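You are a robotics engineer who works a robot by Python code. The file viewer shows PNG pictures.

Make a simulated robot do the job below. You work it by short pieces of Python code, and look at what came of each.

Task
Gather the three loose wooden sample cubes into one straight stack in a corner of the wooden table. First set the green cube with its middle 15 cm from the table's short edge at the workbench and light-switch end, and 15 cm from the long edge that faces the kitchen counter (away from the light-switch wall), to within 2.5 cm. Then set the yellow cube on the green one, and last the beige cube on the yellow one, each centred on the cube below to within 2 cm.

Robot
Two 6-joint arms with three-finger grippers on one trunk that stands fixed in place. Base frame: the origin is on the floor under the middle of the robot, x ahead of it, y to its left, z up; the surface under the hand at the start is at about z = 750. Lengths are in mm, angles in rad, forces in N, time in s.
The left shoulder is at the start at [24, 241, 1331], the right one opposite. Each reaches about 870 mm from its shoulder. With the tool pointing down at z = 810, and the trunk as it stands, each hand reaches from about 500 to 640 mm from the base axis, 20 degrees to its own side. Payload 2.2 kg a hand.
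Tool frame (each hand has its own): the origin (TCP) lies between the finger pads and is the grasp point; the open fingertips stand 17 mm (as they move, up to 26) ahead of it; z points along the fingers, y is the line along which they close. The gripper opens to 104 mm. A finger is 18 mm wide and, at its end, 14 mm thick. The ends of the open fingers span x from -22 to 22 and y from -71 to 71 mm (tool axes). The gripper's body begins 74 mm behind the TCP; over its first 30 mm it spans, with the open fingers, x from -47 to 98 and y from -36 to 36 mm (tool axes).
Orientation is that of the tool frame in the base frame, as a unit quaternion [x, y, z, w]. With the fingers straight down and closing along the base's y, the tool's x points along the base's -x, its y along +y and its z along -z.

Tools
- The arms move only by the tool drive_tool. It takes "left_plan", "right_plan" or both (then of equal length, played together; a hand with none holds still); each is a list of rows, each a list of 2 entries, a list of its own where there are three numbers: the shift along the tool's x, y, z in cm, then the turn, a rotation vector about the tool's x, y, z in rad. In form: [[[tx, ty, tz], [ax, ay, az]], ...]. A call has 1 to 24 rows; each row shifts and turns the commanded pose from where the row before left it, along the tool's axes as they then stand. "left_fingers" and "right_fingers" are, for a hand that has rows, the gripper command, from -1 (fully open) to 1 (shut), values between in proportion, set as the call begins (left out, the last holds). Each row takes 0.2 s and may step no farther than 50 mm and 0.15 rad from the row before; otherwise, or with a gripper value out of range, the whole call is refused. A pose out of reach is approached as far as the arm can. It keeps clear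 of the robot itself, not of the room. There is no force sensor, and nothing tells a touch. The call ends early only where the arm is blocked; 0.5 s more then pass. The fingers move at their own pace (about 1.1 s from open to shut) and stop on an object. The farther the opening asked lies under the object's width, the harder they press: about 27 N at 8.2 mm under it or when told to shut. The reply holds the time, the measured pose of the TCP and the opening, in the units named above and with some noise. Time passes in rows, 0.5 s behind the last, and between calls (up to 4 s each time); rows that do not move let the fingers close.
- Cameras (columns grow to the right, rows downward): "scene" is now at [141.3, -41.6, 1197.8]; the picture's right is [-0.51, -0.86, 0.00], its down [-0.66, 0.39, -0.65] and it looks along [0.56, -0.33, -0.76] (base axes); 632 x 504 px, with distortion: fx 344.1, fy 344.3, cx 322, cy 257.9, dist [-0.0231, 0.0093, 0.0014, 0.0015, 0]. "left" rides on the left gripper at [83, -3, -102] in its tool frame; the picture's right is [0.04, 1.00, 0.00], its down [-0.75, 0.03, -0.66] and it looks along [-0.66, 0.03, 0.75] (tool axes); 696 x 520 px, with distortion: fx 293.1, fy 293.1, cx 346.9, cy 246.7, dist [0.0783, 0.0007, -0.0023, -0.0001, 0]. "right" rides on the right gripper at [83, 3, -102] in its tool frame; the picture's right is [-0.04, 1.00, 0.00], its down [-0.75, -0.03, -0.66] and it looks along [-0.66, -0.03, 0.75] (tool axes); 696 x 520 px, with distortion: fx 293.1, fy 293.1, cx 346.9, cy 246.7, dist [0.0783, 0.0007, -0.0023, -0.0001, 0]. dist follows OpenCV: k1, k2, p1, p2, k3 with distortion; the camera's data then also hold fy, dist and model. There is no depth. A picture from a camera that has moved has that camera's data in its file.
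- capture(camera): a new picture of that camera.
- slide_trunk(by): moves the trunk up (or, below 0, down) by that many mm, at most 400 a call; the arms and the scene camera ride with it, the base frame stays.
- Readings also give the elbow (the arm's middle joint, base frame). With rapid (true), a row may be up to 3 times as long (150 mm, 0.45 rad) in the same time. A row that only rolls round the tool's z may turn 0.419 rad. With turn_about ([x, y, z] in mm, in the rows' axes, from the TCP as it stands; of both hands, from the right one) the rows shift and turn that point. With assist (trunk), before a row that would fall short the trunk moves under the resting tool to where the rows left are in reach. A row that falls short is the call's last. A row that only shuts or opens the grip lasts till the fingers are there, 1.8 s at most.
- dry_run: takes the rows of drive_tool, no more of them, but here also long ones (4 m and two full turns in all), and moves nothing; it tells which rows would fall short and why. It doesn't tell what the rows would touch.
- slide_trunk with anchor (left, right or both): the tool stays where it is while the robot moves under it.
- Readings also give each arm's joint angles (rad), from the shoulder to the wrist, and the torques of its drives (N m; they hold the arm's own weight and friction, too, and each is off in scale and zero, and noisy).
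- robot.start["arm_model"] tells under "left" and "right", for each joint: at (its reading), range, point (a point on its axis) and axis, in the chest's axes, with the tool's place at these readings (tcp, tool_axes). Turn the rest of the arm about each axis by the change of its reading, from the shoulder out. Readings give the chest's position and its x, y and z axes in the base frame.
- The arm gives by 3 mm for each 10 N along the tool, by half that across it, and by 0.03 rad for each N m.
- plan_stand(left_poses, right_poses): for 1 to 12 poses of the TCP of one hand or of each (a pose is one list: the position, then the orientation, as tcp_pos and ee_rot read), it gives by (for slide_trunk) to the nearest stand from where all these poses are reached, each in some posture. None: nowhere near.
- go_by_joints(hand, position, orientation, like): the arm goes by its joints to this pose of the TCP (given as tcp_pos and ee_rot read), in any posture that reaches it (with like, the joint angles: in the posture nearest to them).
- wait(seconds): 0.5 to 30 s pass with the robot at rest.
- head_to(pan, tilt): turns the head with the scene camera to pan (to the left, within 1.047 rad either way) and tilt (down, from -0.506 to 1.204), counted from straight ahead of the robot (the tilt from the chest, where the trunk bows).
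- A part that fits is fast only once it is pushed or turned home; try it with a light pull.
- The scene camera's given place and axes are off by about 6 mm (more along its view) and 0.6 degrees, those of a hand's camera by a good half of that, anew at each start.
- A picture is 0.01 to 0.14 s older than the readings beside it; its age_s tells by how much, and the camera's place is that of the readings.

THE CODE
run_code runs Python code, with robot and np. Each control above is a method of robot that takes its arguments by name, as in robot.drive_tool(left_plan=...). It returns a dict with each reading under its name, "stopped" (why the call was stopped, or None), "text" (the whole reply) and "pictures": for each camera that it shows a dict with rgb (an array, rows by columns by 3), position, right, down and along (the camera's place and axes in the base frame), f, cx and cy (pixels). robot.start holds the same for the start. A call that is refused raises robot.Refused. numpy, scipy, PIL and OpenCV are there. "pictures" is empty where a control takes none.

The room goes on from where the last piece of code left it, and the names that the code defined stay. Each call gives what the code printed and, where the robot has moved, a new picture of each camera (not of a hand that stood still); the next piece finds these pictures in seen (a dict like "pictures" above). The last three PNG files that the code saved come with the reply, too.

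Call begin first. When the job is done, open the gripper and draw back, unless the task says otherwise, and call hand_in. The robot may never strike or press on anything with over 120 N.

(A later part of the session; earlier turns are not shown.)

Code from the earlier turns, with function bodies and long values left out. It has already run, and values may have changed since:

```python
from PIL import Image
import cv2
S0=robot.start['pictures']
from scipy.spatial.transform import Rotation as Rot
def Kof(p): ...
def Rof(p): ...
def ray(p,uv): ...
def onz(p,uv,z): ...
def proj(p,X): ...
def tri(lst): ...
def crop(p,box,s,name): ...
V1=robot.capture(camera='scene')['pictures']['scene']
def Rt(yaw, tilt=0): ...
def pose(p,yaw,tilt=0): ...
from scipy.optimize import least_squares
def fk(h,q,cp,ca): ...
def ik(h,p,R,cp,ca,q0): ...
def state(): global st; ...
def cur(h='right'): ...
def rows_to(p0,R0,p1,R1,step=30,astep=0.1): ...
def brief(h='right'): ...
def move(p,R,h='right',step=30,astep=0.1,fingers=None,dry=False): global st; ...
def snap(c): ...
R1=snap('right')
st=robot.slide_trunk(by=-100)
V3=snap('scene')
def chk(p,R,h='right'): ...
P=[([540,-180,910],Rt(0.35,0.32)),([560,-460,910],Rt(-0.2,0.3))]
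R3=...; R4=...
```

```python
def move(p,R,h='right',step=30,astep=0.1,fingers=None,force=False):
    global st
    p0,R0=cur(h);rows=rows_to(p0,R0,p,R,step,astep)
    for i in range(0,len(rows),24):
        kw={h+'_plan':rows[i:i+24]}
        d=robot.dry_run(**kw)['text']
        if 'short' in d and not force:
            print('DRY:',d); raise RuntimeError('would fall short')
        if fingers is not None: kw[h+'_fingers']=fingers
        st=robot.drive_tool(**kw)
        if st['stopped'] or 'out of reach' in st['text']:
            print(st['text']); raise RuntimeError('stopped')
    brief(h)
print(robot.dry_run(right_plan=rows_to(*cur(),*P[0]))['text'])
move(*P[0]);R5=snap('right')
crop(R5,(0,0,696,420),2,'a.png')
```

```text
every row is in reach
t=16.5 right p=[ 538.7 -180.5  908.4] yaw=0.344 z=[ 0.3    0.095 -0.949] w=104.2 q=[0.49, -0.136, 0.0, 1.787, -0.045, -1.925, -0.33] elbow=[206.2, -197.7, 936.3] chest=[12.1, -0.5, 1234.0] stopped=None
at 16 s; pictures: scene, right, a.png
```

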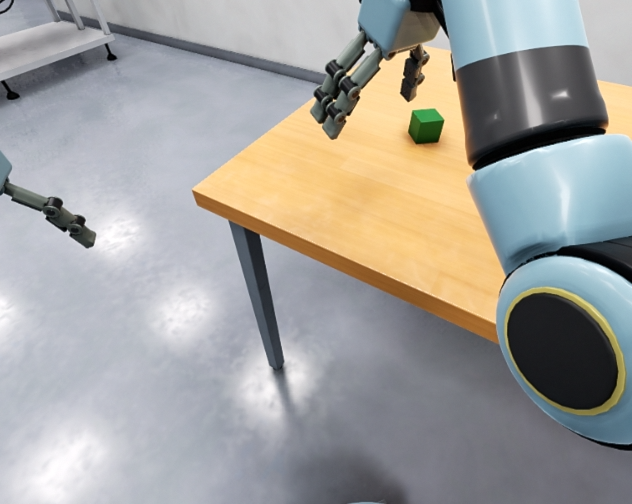

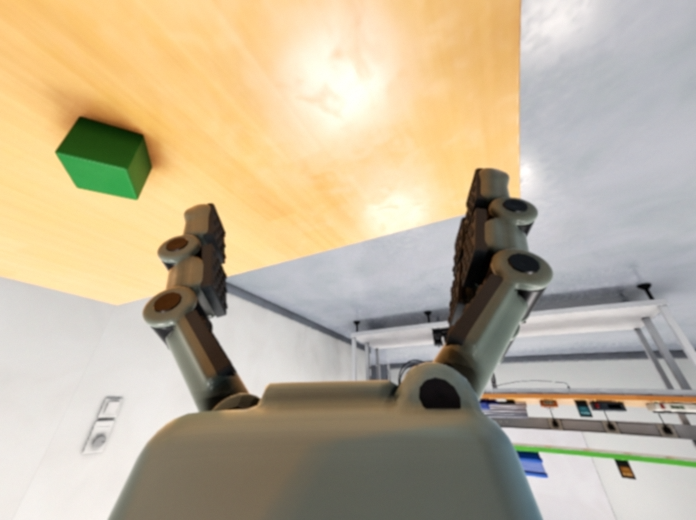

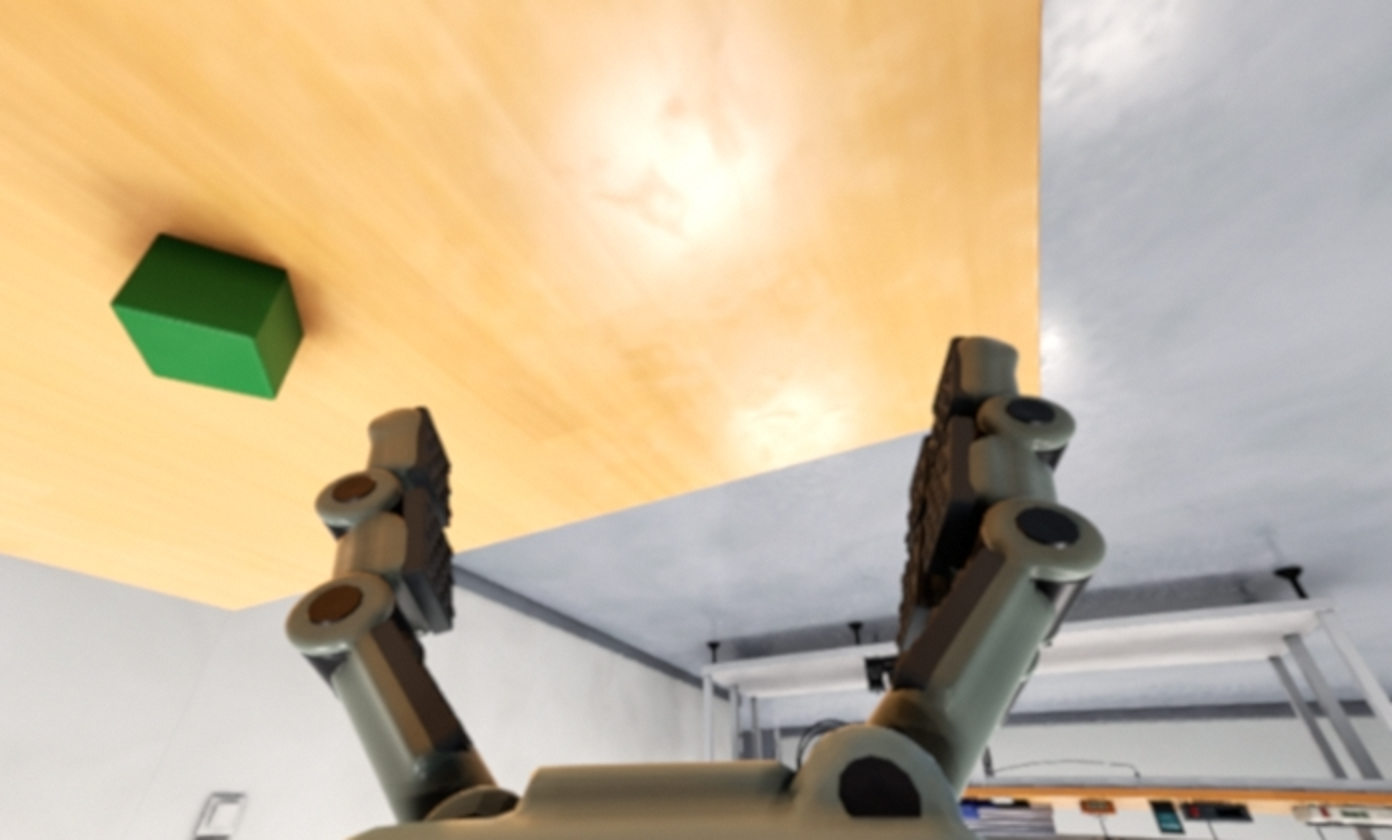

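```python
def U(pt,x0=0,y0=0,s=2): return np.array([x0+(pt[0]+.5)/s-.5,y0+(pt[1]+.5)/s-.5])
OBS=[]
def add(cam,p,obj,d,x0=0,y0=0,s=2):
    for k,pt in d.items(): OBS.append((cam,p,obj,k,U(pt,x0,y0,s)))
add('r',S0['right'],'y',{'--0':(517,230),'-+0':(657,220),'--1':(503,309),'-+1':(654,294),'+-1':(533,427),'++1':(671,415)},200,150,5)
add('r',S0['right'],'g',{'--0':(856,654),'-+0':(964,655),'--1':(860,737),'-+1':(977,737),'+-1':(853,806),'++1':(964,806)},200,150,5)
add('r',S0['right'],'b',{'--0':(218,483),'-+0':(333,526),'--1':(186,563),'-+1':(308,610),'+-1':(143,642),'++1':(262,686)},200,150,5)
add('r',R3,'y',{'--0':(457,248),'-+0':(549,241),'--1':(434,299),'-+1':(538,294),'+-1':(472,383),'++1':(562,378),'++0':(571,320)})
add('r',R3,'g',{'--0':(692,507),'-+0':(750,507),'--1':(692,554),'-+1':(755,554),'+-1':(690,587),'++1':(749,587)})
add('r',R4,'b',{'--0':(339,203),'-+0':(457,240),'--1':(306,271),'-+1':(439,308),'+-1':(326,357),'++1':(438,378)})
add('r',R4,'g',{'--0':(903,289),'-+0':(1001,271),'-+1':(1029,335),'+-1':(908,414),'+-0':(893,348)})
add('r',R5,'g',{'--0':(161,233),'-+0':(286,269),'--1':(111,303),'-+1':(254,338),'+-1':(156,376),'++1':(274,400),'++0':(303,331)})
add('s',V1,'g',{'++1':(604,254),'+-1':(646,250),'--1':(660,273),'-+1':(615,279),'-+0':(611,313),'--0':(652,308),'++0':(598,287)},100,30)
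add('s',V1,'y',{'++1':(804,371),'+-1':(846,358),'--1':(881,392),'-+1':(837,405),'-+0':(820,435),'--0':(860,423),'++0':(789,402)},100,30)
add('s',V1,'b',{'++1':(873,268),'+-1':(918,272),'--1':(924,299),'-+1':(875,296),'--0':(901,335)},100,30)
add('r',R3,'T',{'c':(1379,462),'f':(610,741)});add('r',R4,'T',{'f':(778,643)})
add('r',R5,'T',{'f':(234,610),'L1':(1041,10),'L2':(1040,380),'S1':(470,550),'S2':(900,438)})
add('s',V1,'T',{'c':(215,405),'f':(574,90)},100,30)
add('s',S0['scene'],'T',{'c':(114,261),'f':(274,66),'L':(631,374)},s=1)
add('s',V3,'T',{'c':(192,190),'f':(393,40)},s=1)
add('r',S0['right'],'T',{'c':(622,264),'L':(441,0)},s=1)
add('r',R1,'T',{'c':(653,182),'f':(319,341),'L':(584,0)},s=1)
def corr(p,e):
    R=Rof(p);R2_=R@Rot.from_rotvec(e[3:]).as_matrix();q=dict(p)
    q['position']=p['position']+R@e[:3];q['right'],q['down'],q['along']=R2_.T;return q
def cpt(c,k,zt):
    s=c[3];v=np.array([(1 if k[0]=='+' else -1)*s/2,(1 if k[1]=='+' else -1)*s/2,int(k[2])*s])
    return Rot.from_euler('z',c[2]).apply(v)+[c[0],c[1],zt]
X0={'zt':[750],'T':[640,66,-0.785,850],'g':[690,-358,0,45],'y':[487,-462,0,45],'b':[588,-593,-0.45,45],'r':[0]*6,'s':[0]*6}
def fit(X0):
    keys=list(X0);sp=np.cumsum([len(X0[k]) for k in keys])[:-1]
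    un=lambda x:dict(zip(keys,np.split(x,sp)))
    def f(x):
        X=un(x);res=[];zt=X['zt'][0];T=X['T'];a=np.array([np.cos(T[2]),np.sin(T[2]),0]);b=np.array([a[1],-a[0],0]);C=np.array([T[0],T[1],zt])
        for cam,p,o,k,uv in OBS:
            q=corr(p,X[cam])
            if o=='T':
                if k in'cf': res+=list(proj(q,C+(a*T[3] if k=='f' else 0))[0]-uv)
                else:
                    n=np.cross(C-q['position'],b if k[0]=='L' else a);n/=np.linalg.norm(n);res.append(ray(q,uv)[0]@n*q['f'])
            else: res+=list(proj(q,cpt(X[o],k,zt+(X['h'+o][0] if 'h'+o in X else 0)))[0]-uv)
        res=list(np.array(res)/0.7)
        res+=list(X['r']/([2.5]*3+[.005]*3))+list(X['s']/([4,4,6]+[.008]*3))
        if 'l' in X: res+=list(X['l']/([2.5]*3+[.005]*3))
        return np.array(res)
    s=least_squares(f,np.concatenate([X0[k] for k in keys]).astype(float),loss='soft_l1',x_scale='jac')
    sd=un(np.sqrt(np.diag(np.linalg.pinv(s.jac.T@s.jac))));X=un(s.x)
    for k in keys: print(k,X[k],'+-',sd[k])
    print('rms px',np.sqrt(np.mean(s.fun**2))*.7,'max',np.abs(s.fun).max()*.7);return X
X=fit(X0)
T=X['T'];ea=np.array([np.cos(T[2]),np.sin(T[2])]);eb=np.array([ea[1],-ea[0]])
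GOAL=T[:2]+150*ea+150*eb;print(GOAL)
```

```text
zt [750.869] +- [3.004]
T [627.943  63.681  -0.788 797.901] +- [3.192 1.773 0.002 4.248]
g [ 681.429 -358.358   -0.061   42.834] +- [2.593 1.353 0.007 0.269]
y [ 482.698 -462.163    0.067   43.073] +- [1.863 1.491 0.009 0.333]
b [ 589.875 -600.209   -0.589   43.367] +- [1.973 1.816 0.01  0.341]
r [-0.408 -1.749 -5.933 -0.001  0.001 -0.001] +- [1.543 2.13  2.186 0.002 0.002 0.002]
s [ 6.172 -2.002  6.342 -0.018  0.002 -0.   ] +- [2.763 2.177 1.937 0.002 0.003 0.002]
rms px 0.7306092538659611 max 2.87617214442642
[ 627.487 -148.45 ]
at 16 s; pictures: none, as the robot has not moved
```

```python
move([600,-330,885],Rt(-0.06,0.3))
st=robot.slide_trunk(by=-100,anchor='right');print(st['text'])
for p,y in [([678,-358,784],-0.06),([678,-358,850],-0.06),([480,-462,784],0.067),([480,-462,870],0.067),([587,-598,784],-0.589),([587,-598,870],-0.589),([625,-150,784],0.783),([625,-150,870],0.783),([625,-150,920],0.783)]:
    chk(p,Rt(y,0.3))
```

```text
t=18.1 right p=[ 600.6 -330.7  881.8] yaw=-0.058 z=[ 0.29  -0.012 -0.957] w=104.2 q=[0.628, 0.209, 0.0, 1.449, 0.192, -1.737, 0.03] elbow=[242.8, -313.4, 967.2] chest=[12.1, -0.6, 1233.9] stopped=None
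time: 20.3
left_tcp_pos: [502.1, 241.4, 710.6]
left_ee_rot: [0.0, 1.0, 0.0, 0.0]
left_width: 104.0
left_joint angles: [0.473, -0.002, 0.0, 1.613, -0.002, -1.986, 0.0]
left_joint torques: [18.04, 0.53, -0.76, 11.2, -0.19, 0.07, -0.08]
left_elbow: [199.8, 239.3, 821.4]
right_tcp_pos: [600.9, -330.4, 882.3]
right_ee_rot: [0.028, 0.988, -0.004, 0.149]
right_width: 104.2
right_joint angles: [0.794, 0.237, 0.0, 1.611, 0.227, -2.004, 0.059]
right_joint torques: [19.09, 2.81, 1.47, 6.94, -0.08, 0.48, -0.05]
right_elbow: [283.4, -318.0, 894.4]
trunk travel left (down, up): [-323.0, 419.0]
chest position: [26.3, -1.5, 1133.7]
chest axes: [[0.995, 0.0, -0.1001], [0.0, 1.0, 0.0001], [0.1001, -0.0001, 0.995]]
head pan, tilt: [-0.25, 0.852]
ik [678, -358, 784] [ 0.896  0.216  0.     1.075  0.172 -1.579 -0.045] 0.0 [ 307. -316.  919.]
ik [678, -358, 850] [ 0.966  0.226  0.     1.159  0.175 -1.733 -0.037] 0.0 [ 320. -319.  938.]
ik [480, -462, 784] [ 0.25   0.843  0.     1.804  0.85  -1.575  0.11 ] 0.0 [ 110. -499.  911.]
ik [480, -462, 870] [ 0.377  0.953  0.     1.885  0.991 -1.724  0.197] 0.0 [ 130. -522.  949.]
ik [587, -598, 784] [ 0.779  0.652  0.     1.045  0.427 -1.516  0.263] 0.0 [ 241. -451.  939.]
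ik [587, -598, 870] [ 0.878  0.694  0.     1.146  0.437 -1.71   0.271] 0.0 [ 253. -462.  965.]
ik [625, -150, 784] [ 0.764 -0.108  0.     1.336  0.114 -1.775 -0.69 ] 0.0 [ 280. -205.  882.]
ik [625, -150, 870] [ 0.878 -0.115  0.     1.422  0.122 -1.972 -0.651] 0.0 [ 307. -203.  910.]
ik [625, -150, 920] [ 0.945 -0.114  0.     1.441  0.141 -2.007 -0.627] 14.7 [ 321. -204.  928.]
at 20 s; pictures: scene, right, left
```

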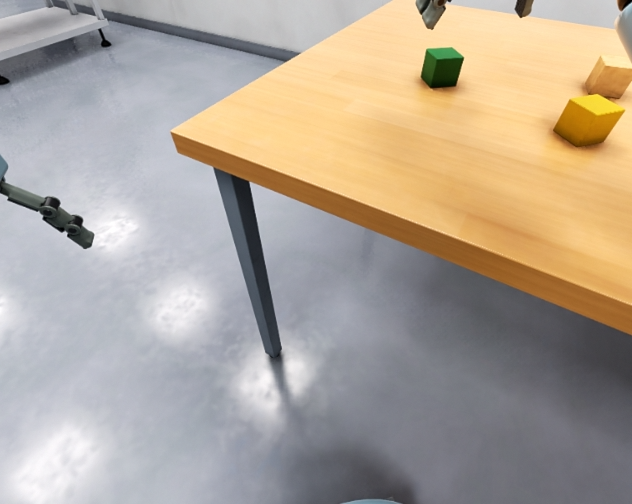

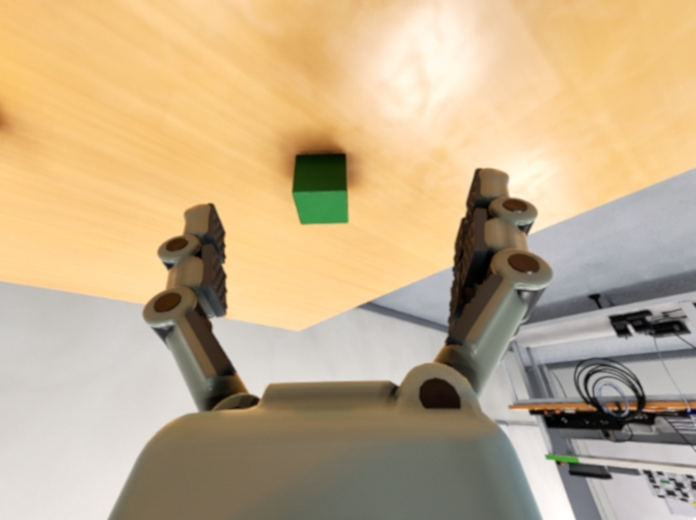

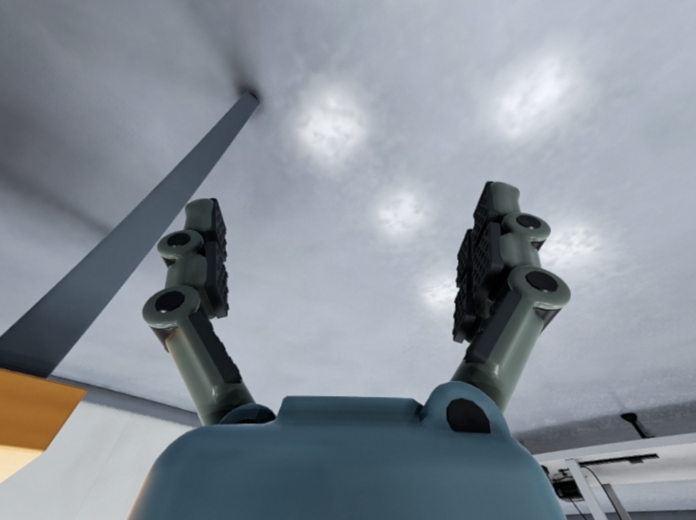

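```python
R6=snap('right')
st=robot.slide_trunk(by=50);brief()
robot.head_to(pan=-0.3,tilt=0.55)
for p,y in [([678,-358,784],-0.06),([587,-598,784],-0.589),([625,-150,784],0.783),([625,-150,870],0.783),([625,-150,910],0.783)]:
    chk(p,Rt(y,0.3))
def drawcube(im,p,c,zt,s,box,col=(255,0,0)):
    for a,b in [('--','-+'),('-+','++'),('++','+-'),('+-','--')]:
        for k1,k2 in [(a+'0',b+'0'),(a+'1',b+'1'),(a+'0',a+'1')]:
            uv=(proj(p,[cpt(c,k1,zt),cpt(c,k2,zt)])-box[:2]+.5)*s-.5
            cv2.line(im,tuple(np.round(uv[0]).astype(int).tolist()),tuple(np.round(uv[1]).astype(int).tolist()),col,1,cv2.LINE_AA)
def over(p,cam,cubes,name,box=(150,50,550,400),s=3):
    im=Image.fromarray(p['rgb']).crop(box);im=np.array(im.resize((im.width*s,im.height*s),Image.BICUBIC))
    q=corr(p,X[cam]) if cam in X else p
    for c,z in cubes: drawcube(im,q,c,z,s,np.array(box))
    Image.fromarray(im).save(name)
ZT=X['zt'][0];TILT=0.3
g=X['g'];Rg=Rt(g[2],TILT);zg=Rg.apply([0,0,1])
Pg=np.array([g[0]-3*np.cos(g[2]),g[1]-3*np.sin(g[2]),785])
move(Pg-60*zg,Rg)
R7=snap('right');over(R7,'r',[(g,ZT)],'a.png')
```

```text
t=21.5 right p=[ 601.1 -329.   929.5] yaw=-0.058 z=[ 0.292 -0.011 -0.956] w=104.2 q=[0.785, 0.23, 0.0, 1.576, 0.216, -1.993, 0.051] elbow=[279.6, -320.2, 946.3] chest=[19.7, 0.4, 1179.8] stopped=None
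ik [678, -358, 784] [ 0.867  0.205  0.     0.927  0.164 -1.433 -0.064] 0.0 [ 301. -310.  966.]
ik [587, -598, 784] [ 0.764  0.607  0.     0.894  0.39  -1.381  0.224] 0.0 [ 243. -436.  981.]
ik [625, -150, 784] [ 0.715 -0.097  0.     1.22   0.122 -1.641 -0.711] 0.0 [ 269. -207.  924.]
ik [625, -150, 870] [ 0.8   -0.105  0.     1.351  0.123 -1.854 -0.674] 0.0 [ 289. -205.  944.]
ik [625, -150, 910] [ 0.856 -0.108  0.     1.384  0.128 -1.942 -0.655] 0.0 [ 302. -204.  959.]
t=24.0 right p=[ 660.1 -357.5  845.6] yaw=-0.056 z=[ 0.296 -0.022 -0.955] w=104.2 q=[0.841, 0.225, 0.0, 1.164, 0.18, -1.641, -0.038] elbow=[293.0, -318.4, 961.2] chest=[19.3, 0.5, 1179.9] stopped=None
at 24 s; pictures: scene, right, left, a.png
```

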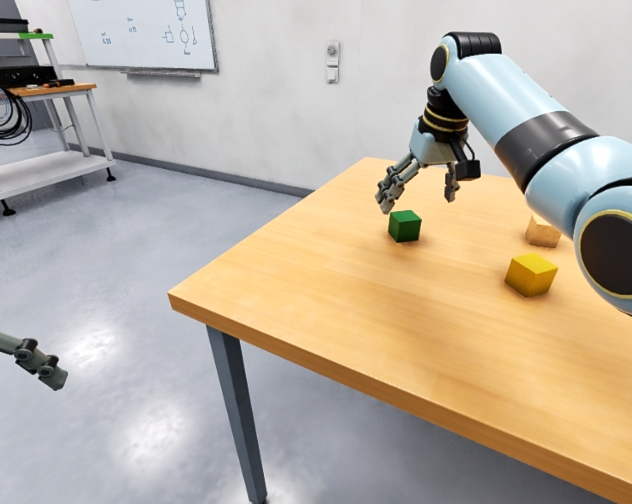

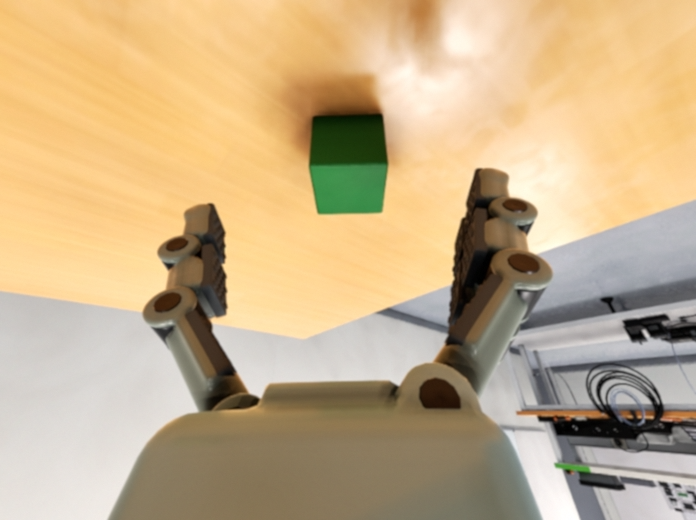

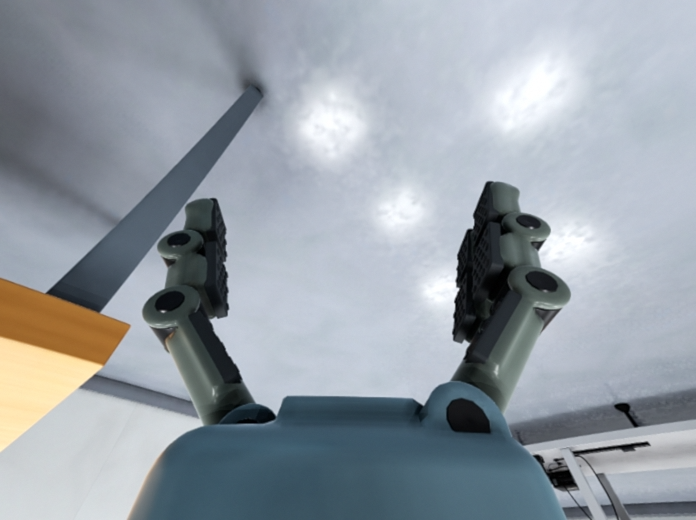

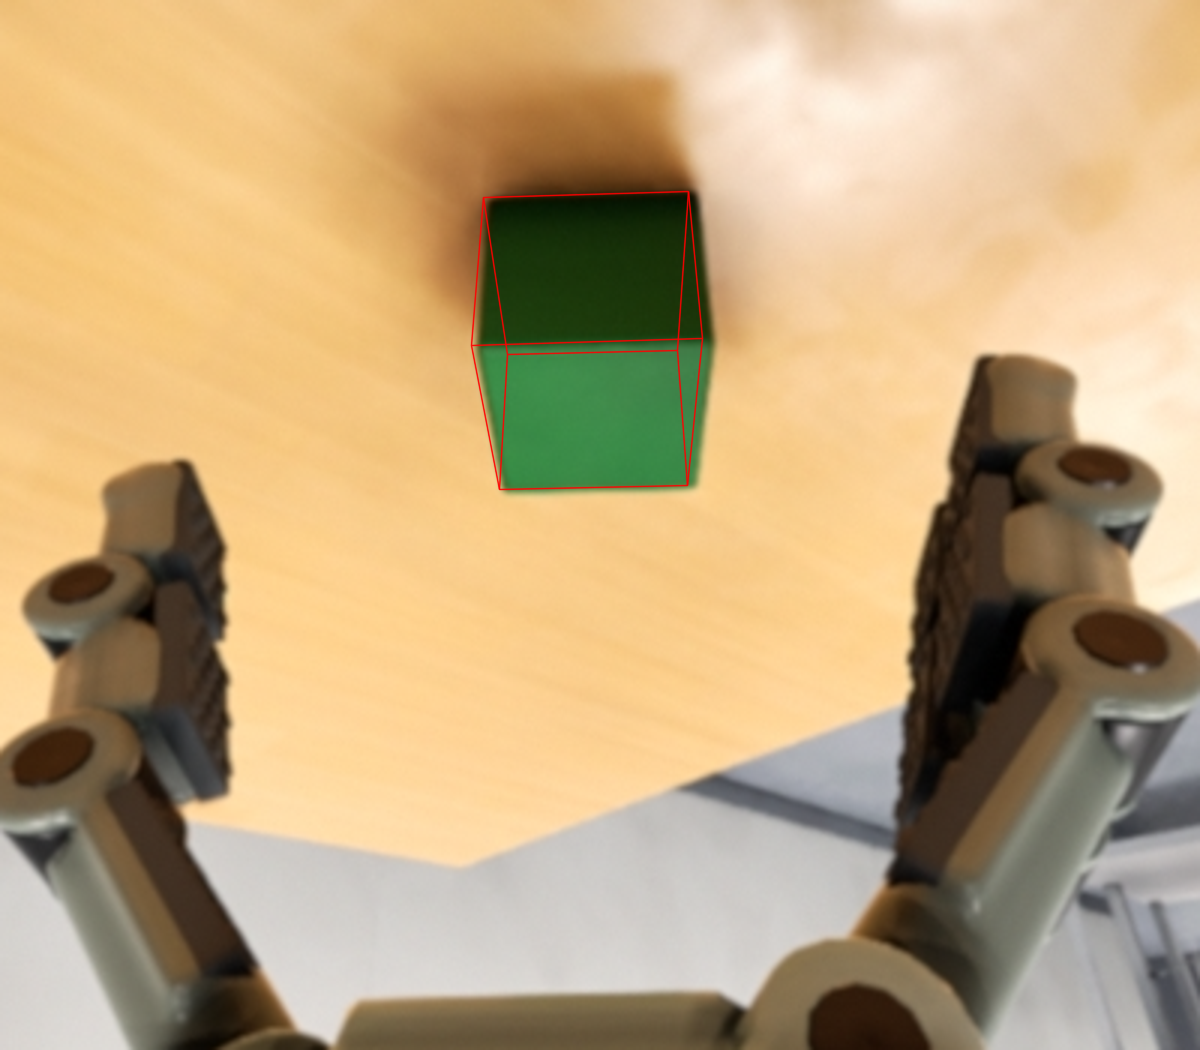

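```python
add('r',R7,'g',{'--0':(487,199),'-+0':(696,192),'--1':(478,346),'-+1':(714,340),'+-1':(502,491),'++1':(697,488)},150,50,3)
X=fit(X);g=X['g'];ZT=X['zt'][0]
Rg=Rt(g[2],TILT);Pg=np.array([g[0]-3*np.cos(g[2]),g[1]-3*np.sin(g[2]),785])
move(Pg-20*zg,Rg,step=15)
move(Pg,Rg,step=8)
R8=snap('right');over(R8,'r',[(g,ZT)],'a.png')
V=snap('scene');crop(V,(340,140,480,270),6,'b.png')
```

```text
zt [748.372] +- [2.824]
T [629.167  64.713  -0.787 800.126] +- [2.762 1.759 0.002 3.642]
g [ 682.283 -359.139   -0.063   43.05 ] +- [2.151 1.339 0.006 0.261]
y [ 482.917 -463.505    0.066   43.108] +- [1.725 1.412 0.009 0.321]
b [ 590.068 -601.595   -0.589   43.368] +- [1.853 1.59  0.01  0.352]
r [-2.86  -3.729 -4.507 -0.002  0.004  0.   ] +- [1.42  2.292 1.878 0.001 0.001 0.002]
s [ 6.561 -1.021  5.996 -0.019  0.001 -0.   ] +- [2.881 2.305 2.001 0.002 0.003 0.002]
rms px 0.7638645333557761 max 3.0655109274658
t=25.0 right p=[ 674.9 -360.1  802.3] yaw=-0.066 z=[ 0.298 -0.016 -0.954] w=104.2 q=[0.862, 0.211, 0.0, 0.99, 0.169, -1.489, -0.051] elbow=[298.4, -312.3, 969.0] chest=[19.2, 0.4, 1179.9] stopped=None
t=26.0 right p=[ 679.2 -356.   786.4] yaw=-0.068 z=[ 0.294 -0.028 -0.955] w=104.2 q=[0.873, 0.199, 0.0, 0.923, 0.15, -1.433, -0.056] elbow=[299.9, -310.4, 966.2] chest=[19.3, 0.5, 1179.9] stopped=None
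at 26 s; pictures: scene, right, a.png, b.png
```

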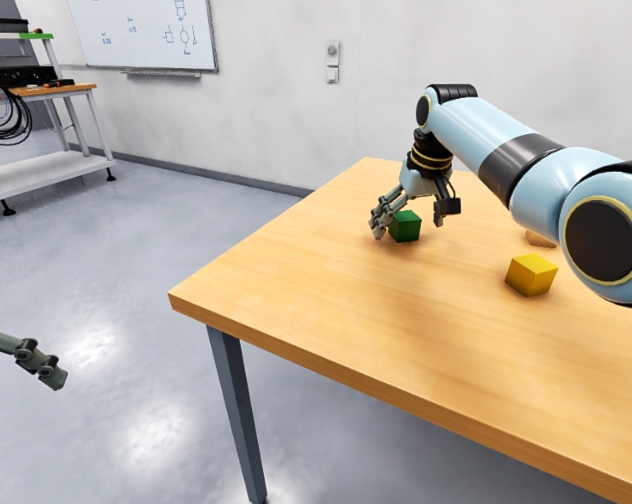

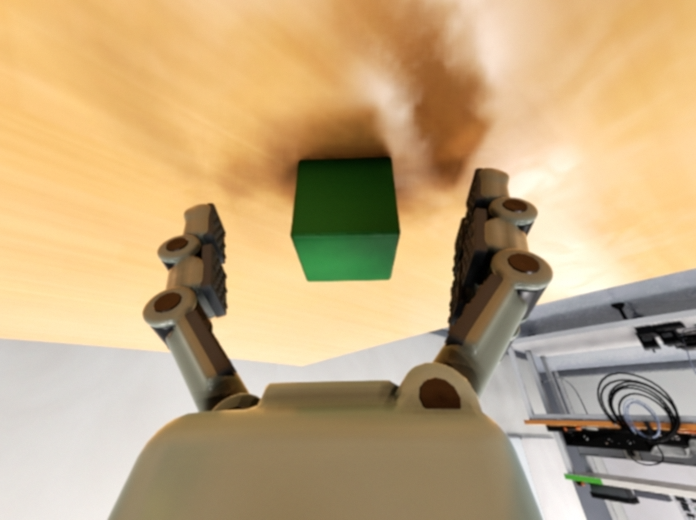

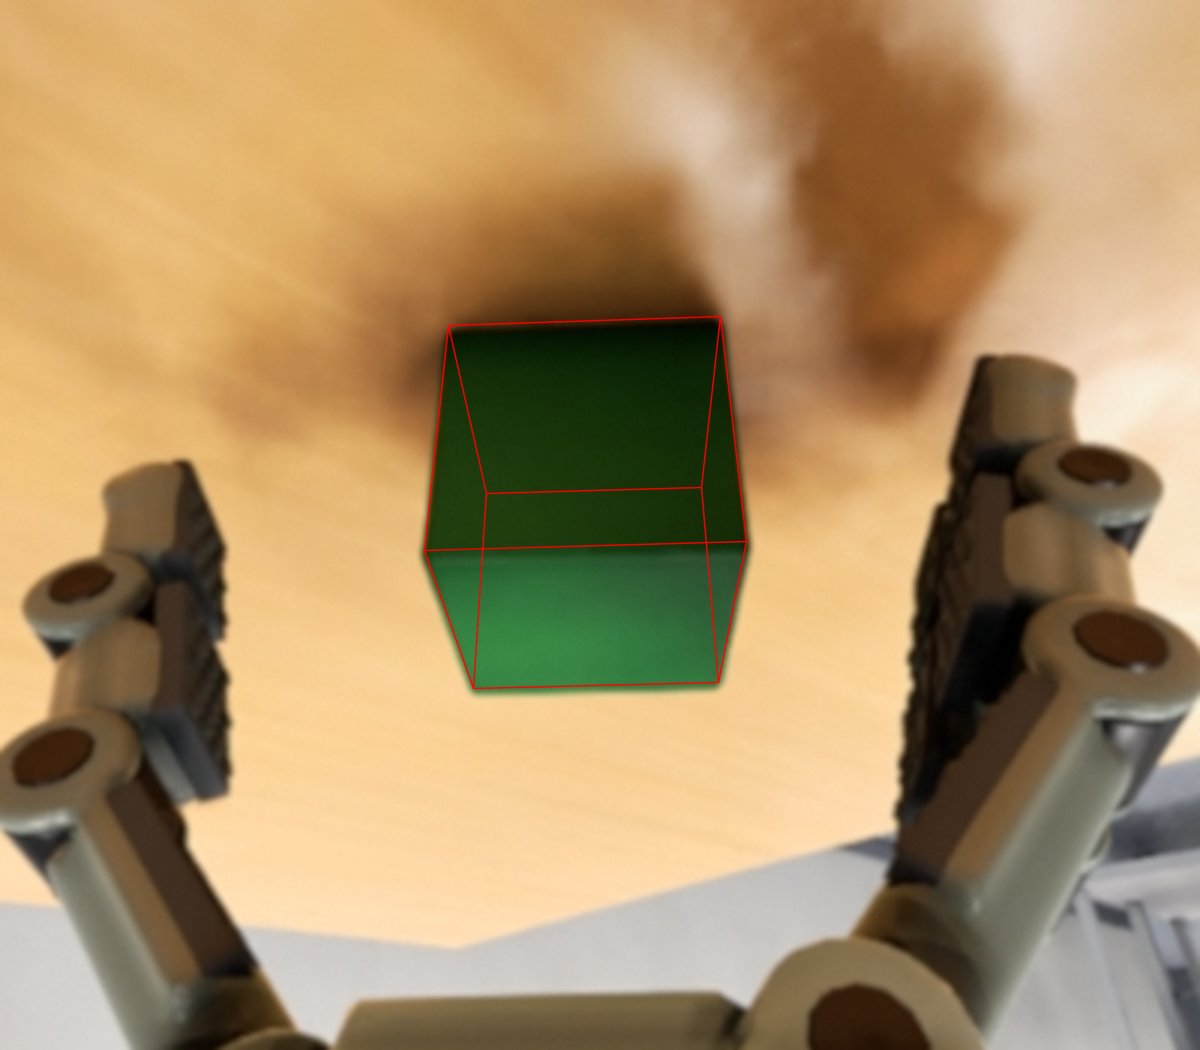

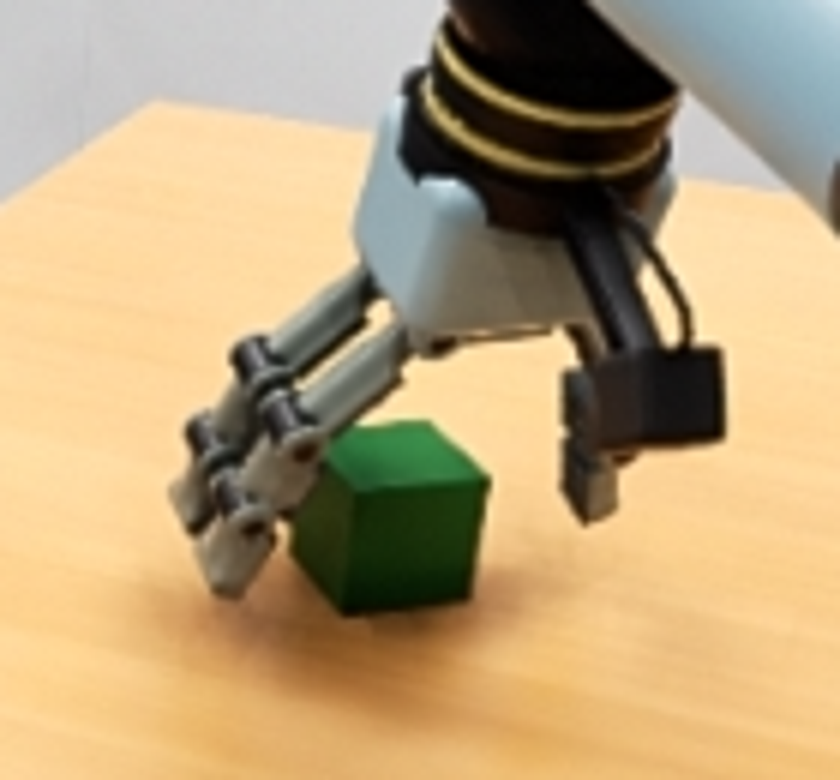

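```python
def grip(c,n=5,h='right'):
    global st
    st=robot.drive_tool(**{h+'_plan':[[[0,0,0],[0,0,0]]]*n,h+'_fingers':c});brief(h)
move(Pg+[0,0,-1],Rg,step=8)
grip(0.0,4)
grip(0.42,5)
Gp,GR=cur();R9=snap('right');print(st['right_joint torques'])
move(Gp+[0,0,40],GR,step=12)
R10=snap('right');print(st['right_joint torques'])
Image.fromarray(np.hstack([R9['rgb'][80:400,180:520],R10['rgb'][80:400,180:520]])).resize((1360,640),Image.BICUBIC).save('a.png')
V=snap('scene');crop(V,(340,140,480,270),6,'b.png')
```

```text
t=26.6 right p=[ 679.  -360.6  782.2] yaw=-0.056 z=[ 0.295 -0.014 -0.956] w=104.2 q=[0.871, 0.209, 0.0, 0.911, 0.169, -1.422, -0.072] elbow=[302.8, -310.8, 966.3] chest=[19.3, 0.6, 1179.8] stopped=None
t=27.9 right p=[ 679.3 -360.6  782.7] yaw=-0.056 z=[ 0.295 -0.012 -0.956] w=52.2 q=[0.874, 0.208, 0.0, 0.909, 0.169, -1.424, -0.072] elbow=[302.8, -310.8, 966.3] chest=[19.3, 0.4, 1179.8] stopped=None
t=29.5 right p=[ 678.6 -360.5  783.4] yaw=-0.056 z=[ 0.295 -0.012 -0.956] w=44.7 q=[0.876, 0.208, 0.0, 0.906, 0.169, -1.421, -0.073] elbow=[299.6, -310.4, 968.4] chest=[19.2, 0.5, 1179.9] stopped=None
[21.58, 3.13, 1.37, 8.43, 0.02, 0.32, -0.04]
t=30.8 right p=[ 677.1 -360.8  823. ] yaw=-0.056 z=[ 0.292 -0.012 -0.956] w=44.7 q=[0.888, 0.216, 0.0, 1.009, 0.175, -1.539, -0.059] elbow=[304.0, -317.1, 972.6] chest=[19.4, 0.4, 1179.8] stopped=None
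[23.37, 3.47, 1.49, 8.94, -0.02, 0.55, -0.09]
at 31 s; pictures: scene, right, a.png, b.png
```

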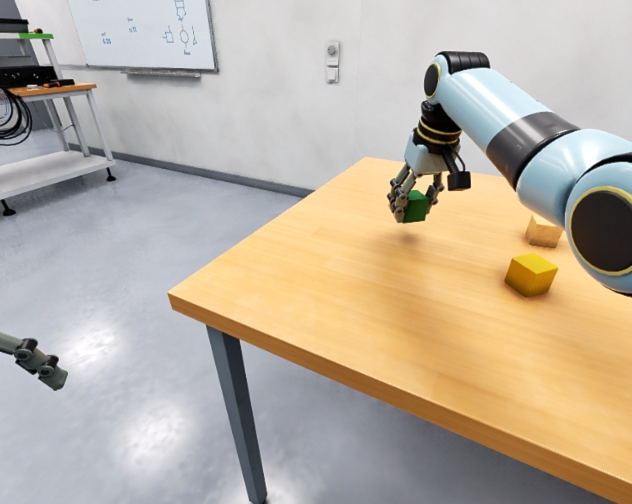

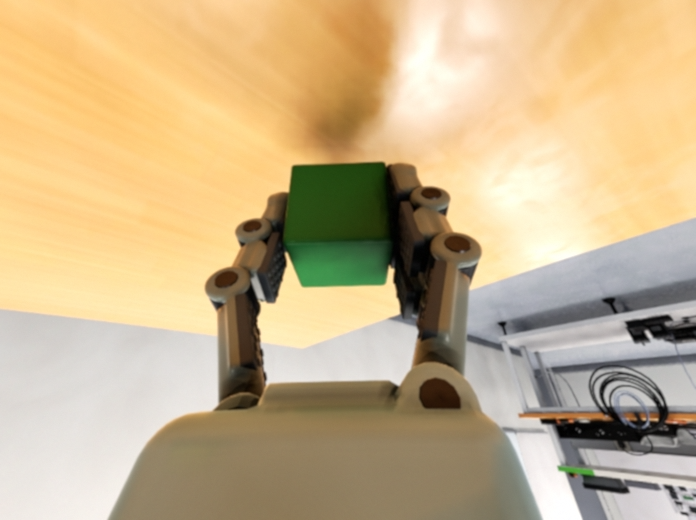

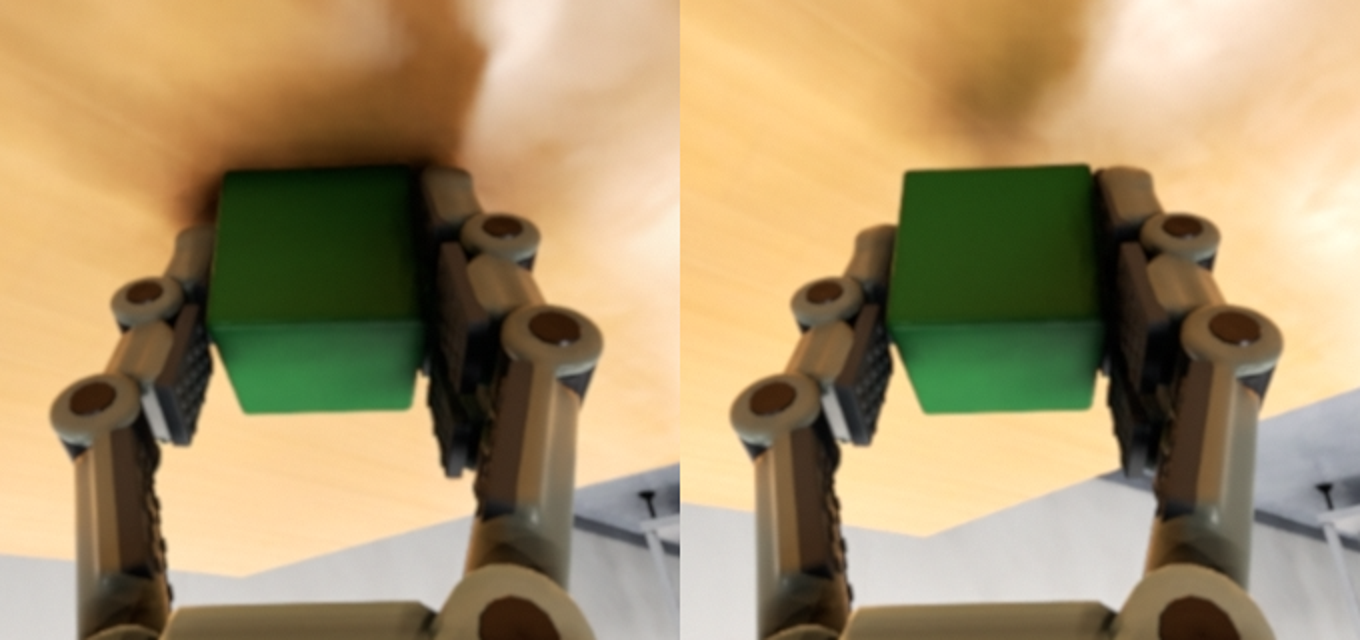

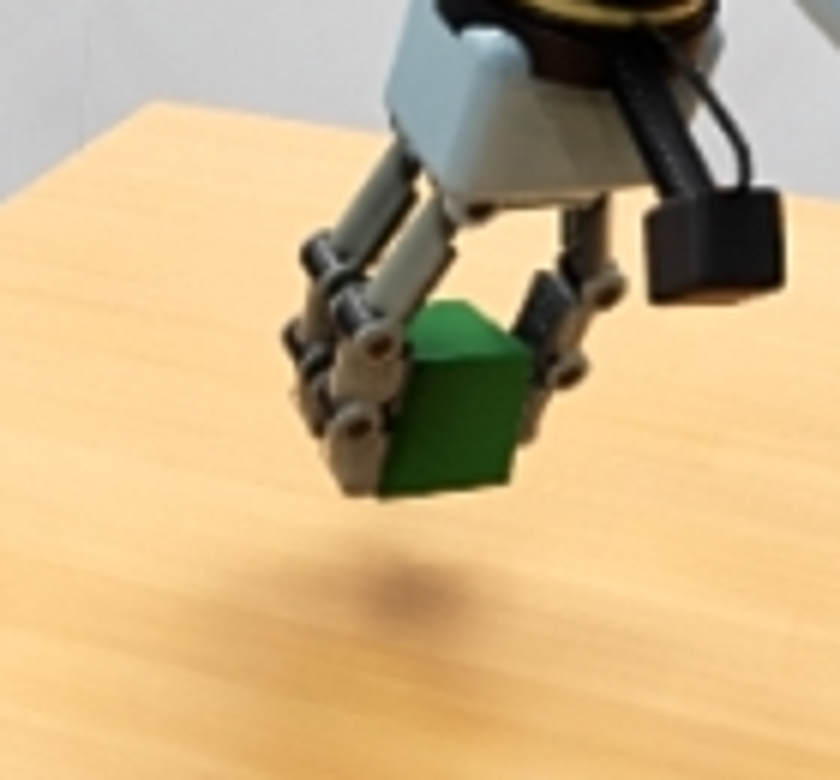

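```python
T=X['T'];ea=np.array([np.cos(T[2]),np.sin(T[2])]);eb=np.array([ea[1],-ea[0]])
GOAL=T[:2]+150*ea+150*eb;YAW=T[2]+np.pi/2;print(GOAL,YAW)
fw=np.array([np.cos(YAW),np.sin(YAW),0])
RP=Rot.from_euler('z',YAW+0.056)*GR
PP=np.r_[GOAL,Gp[2]]-3.7*fw
move(PP+[0,0,40],RP,step=20,astep=0.07)
move(PP+[0,0,12],RP,step=10)
R11=snap('right');V4=snap('scene')
crop(R11,(0,0,696,420),2,'a.png');over(V4,'s',[([*GOAL,YAW,44],ZT)],'b.png',box=(140,130,440,400),s=4)
```

```text
[ 628.731 -147.418] 0.7833426661467532
t=34.4 right p=[ 627.7 -149.   824.4] yaw=0.777 z=[ 0.205  0.21  -0.956] w=30.0 q=[0.761, -0.099, 0.0, 1.267, 0.126, -1.735, -0.686] elbow=[280.6, -204.9, 937.2] chest=[19.2, 0.6, 1179.8] stopped=None
t=35.5 right p=[ 626.9 -149.2  794. ] yaw=0.787 z=[ 0.212  0.212 -0.954] w=30.0 q=[0.73, -0.098, 0.0, 1.225, 0.124, -1.66, -0.71] elbow=[270.4, -208.7, 926.4] chest=[19.4, 0.5, 1179.8] stopped=None
at 35 s; pictures: scene, right, a.png, b.png
```

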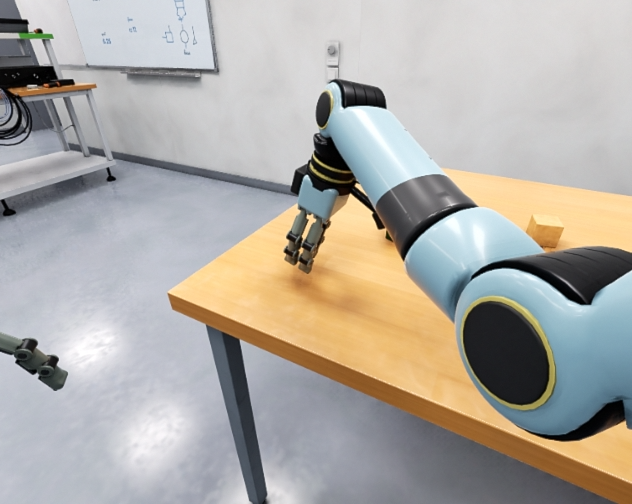

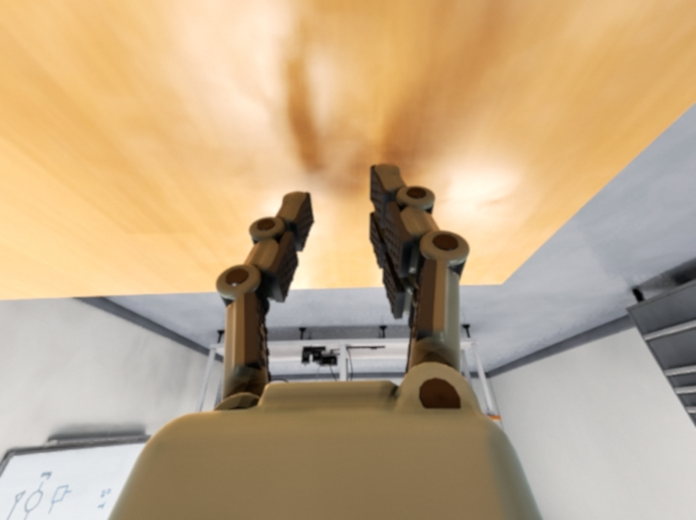

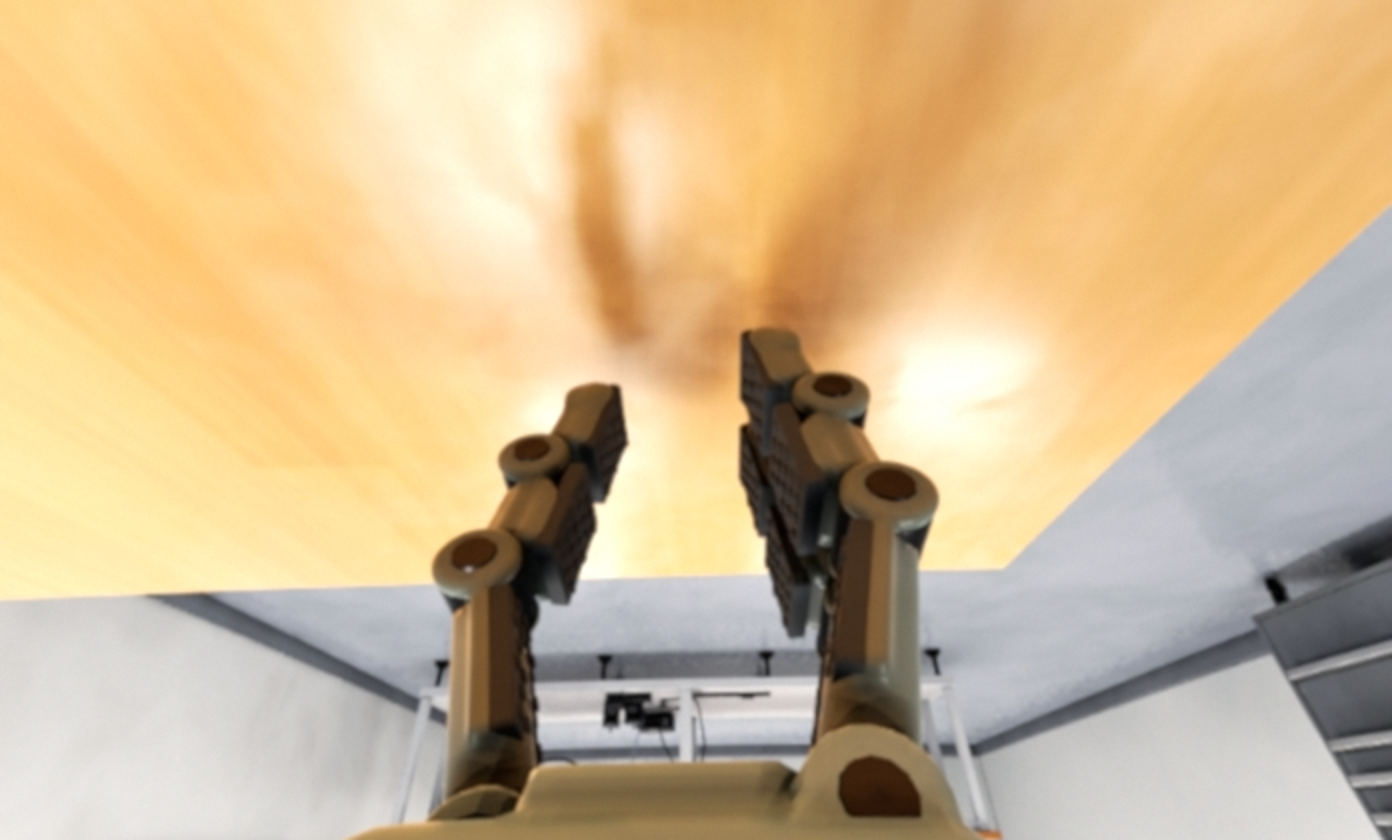

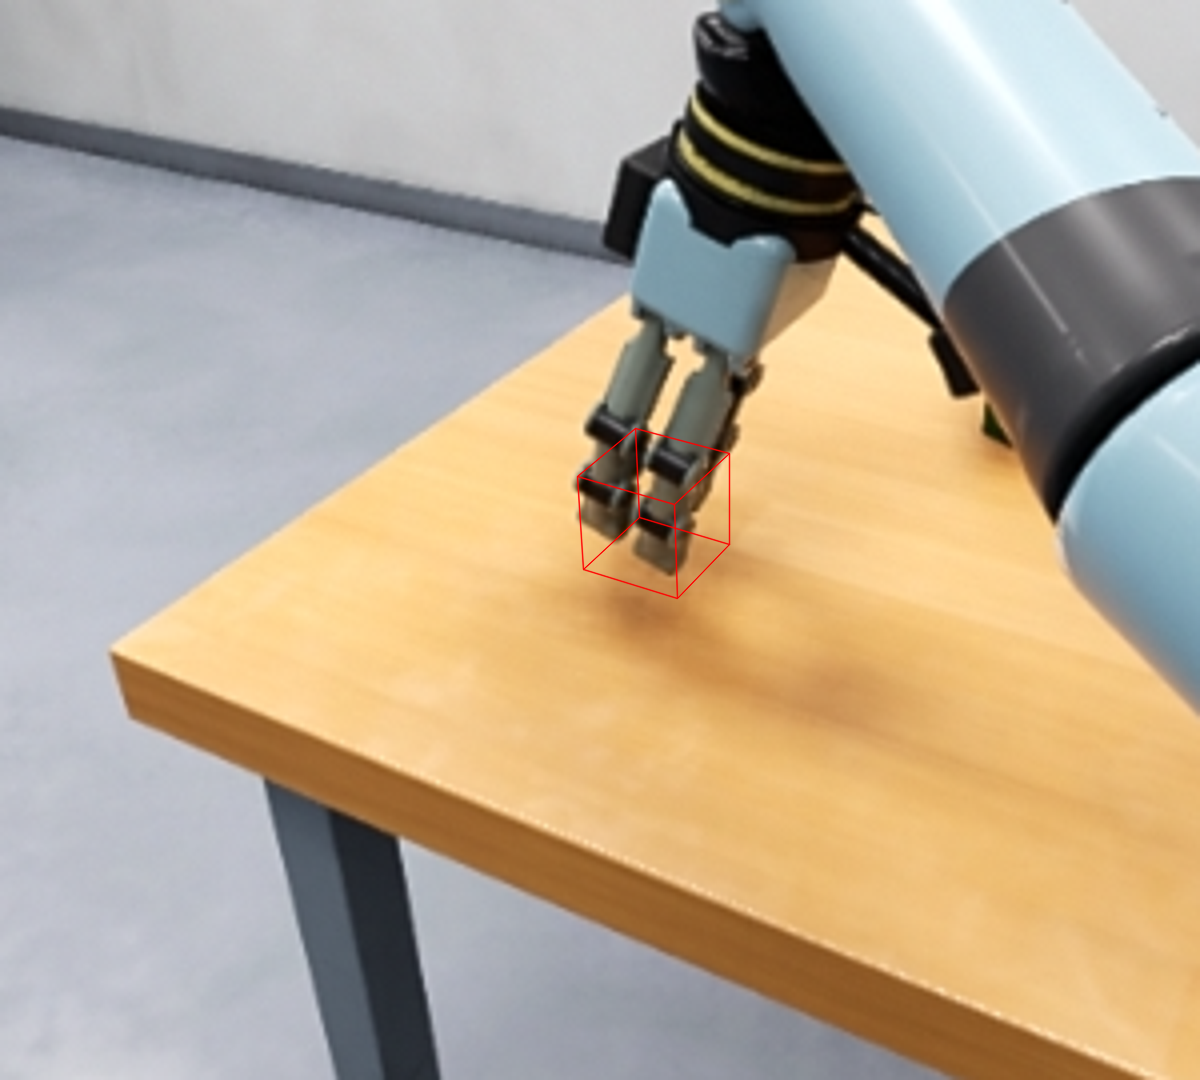

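```python
p,R=cur();move(p+[0,0,100],R,fingers=-1)
move([585,-330,900],Rt(0,0.3))
R12=snap('right');V5=snap('scene')
crop(R12,(150,50,550,400),3,'a.png');crop(V5,(300,140,600,340),4,'b.png')
```

```text
t=36.8 right p=[ 627.2 -151.8  895.8] yaw=0.785 z=[ 0.21   0.211 -0.955] w=104.1 q=[0.838, -0.103, 0.0, 1.365, 0.133, -1.904, -0.665] elbow=[297.5, -205.5, 955.6] chest=[19.4, 0.5, 1179.8] stopped=None
t=39.4 right p=[ 584.3 -329.   898.7] yaw=0.002 z=[ 0.293 -0.002 -0.956] w=104.1 q=[0.695, 0.25, 0.0, 1.628, 0.253, -1.951, 0.014] elbow=[257.8, -327.7, 927.6] chest=[19.3, 0.4, 1179.8] stopped=None
at 39 s; pictures: scene, right, a.png, b.png
```

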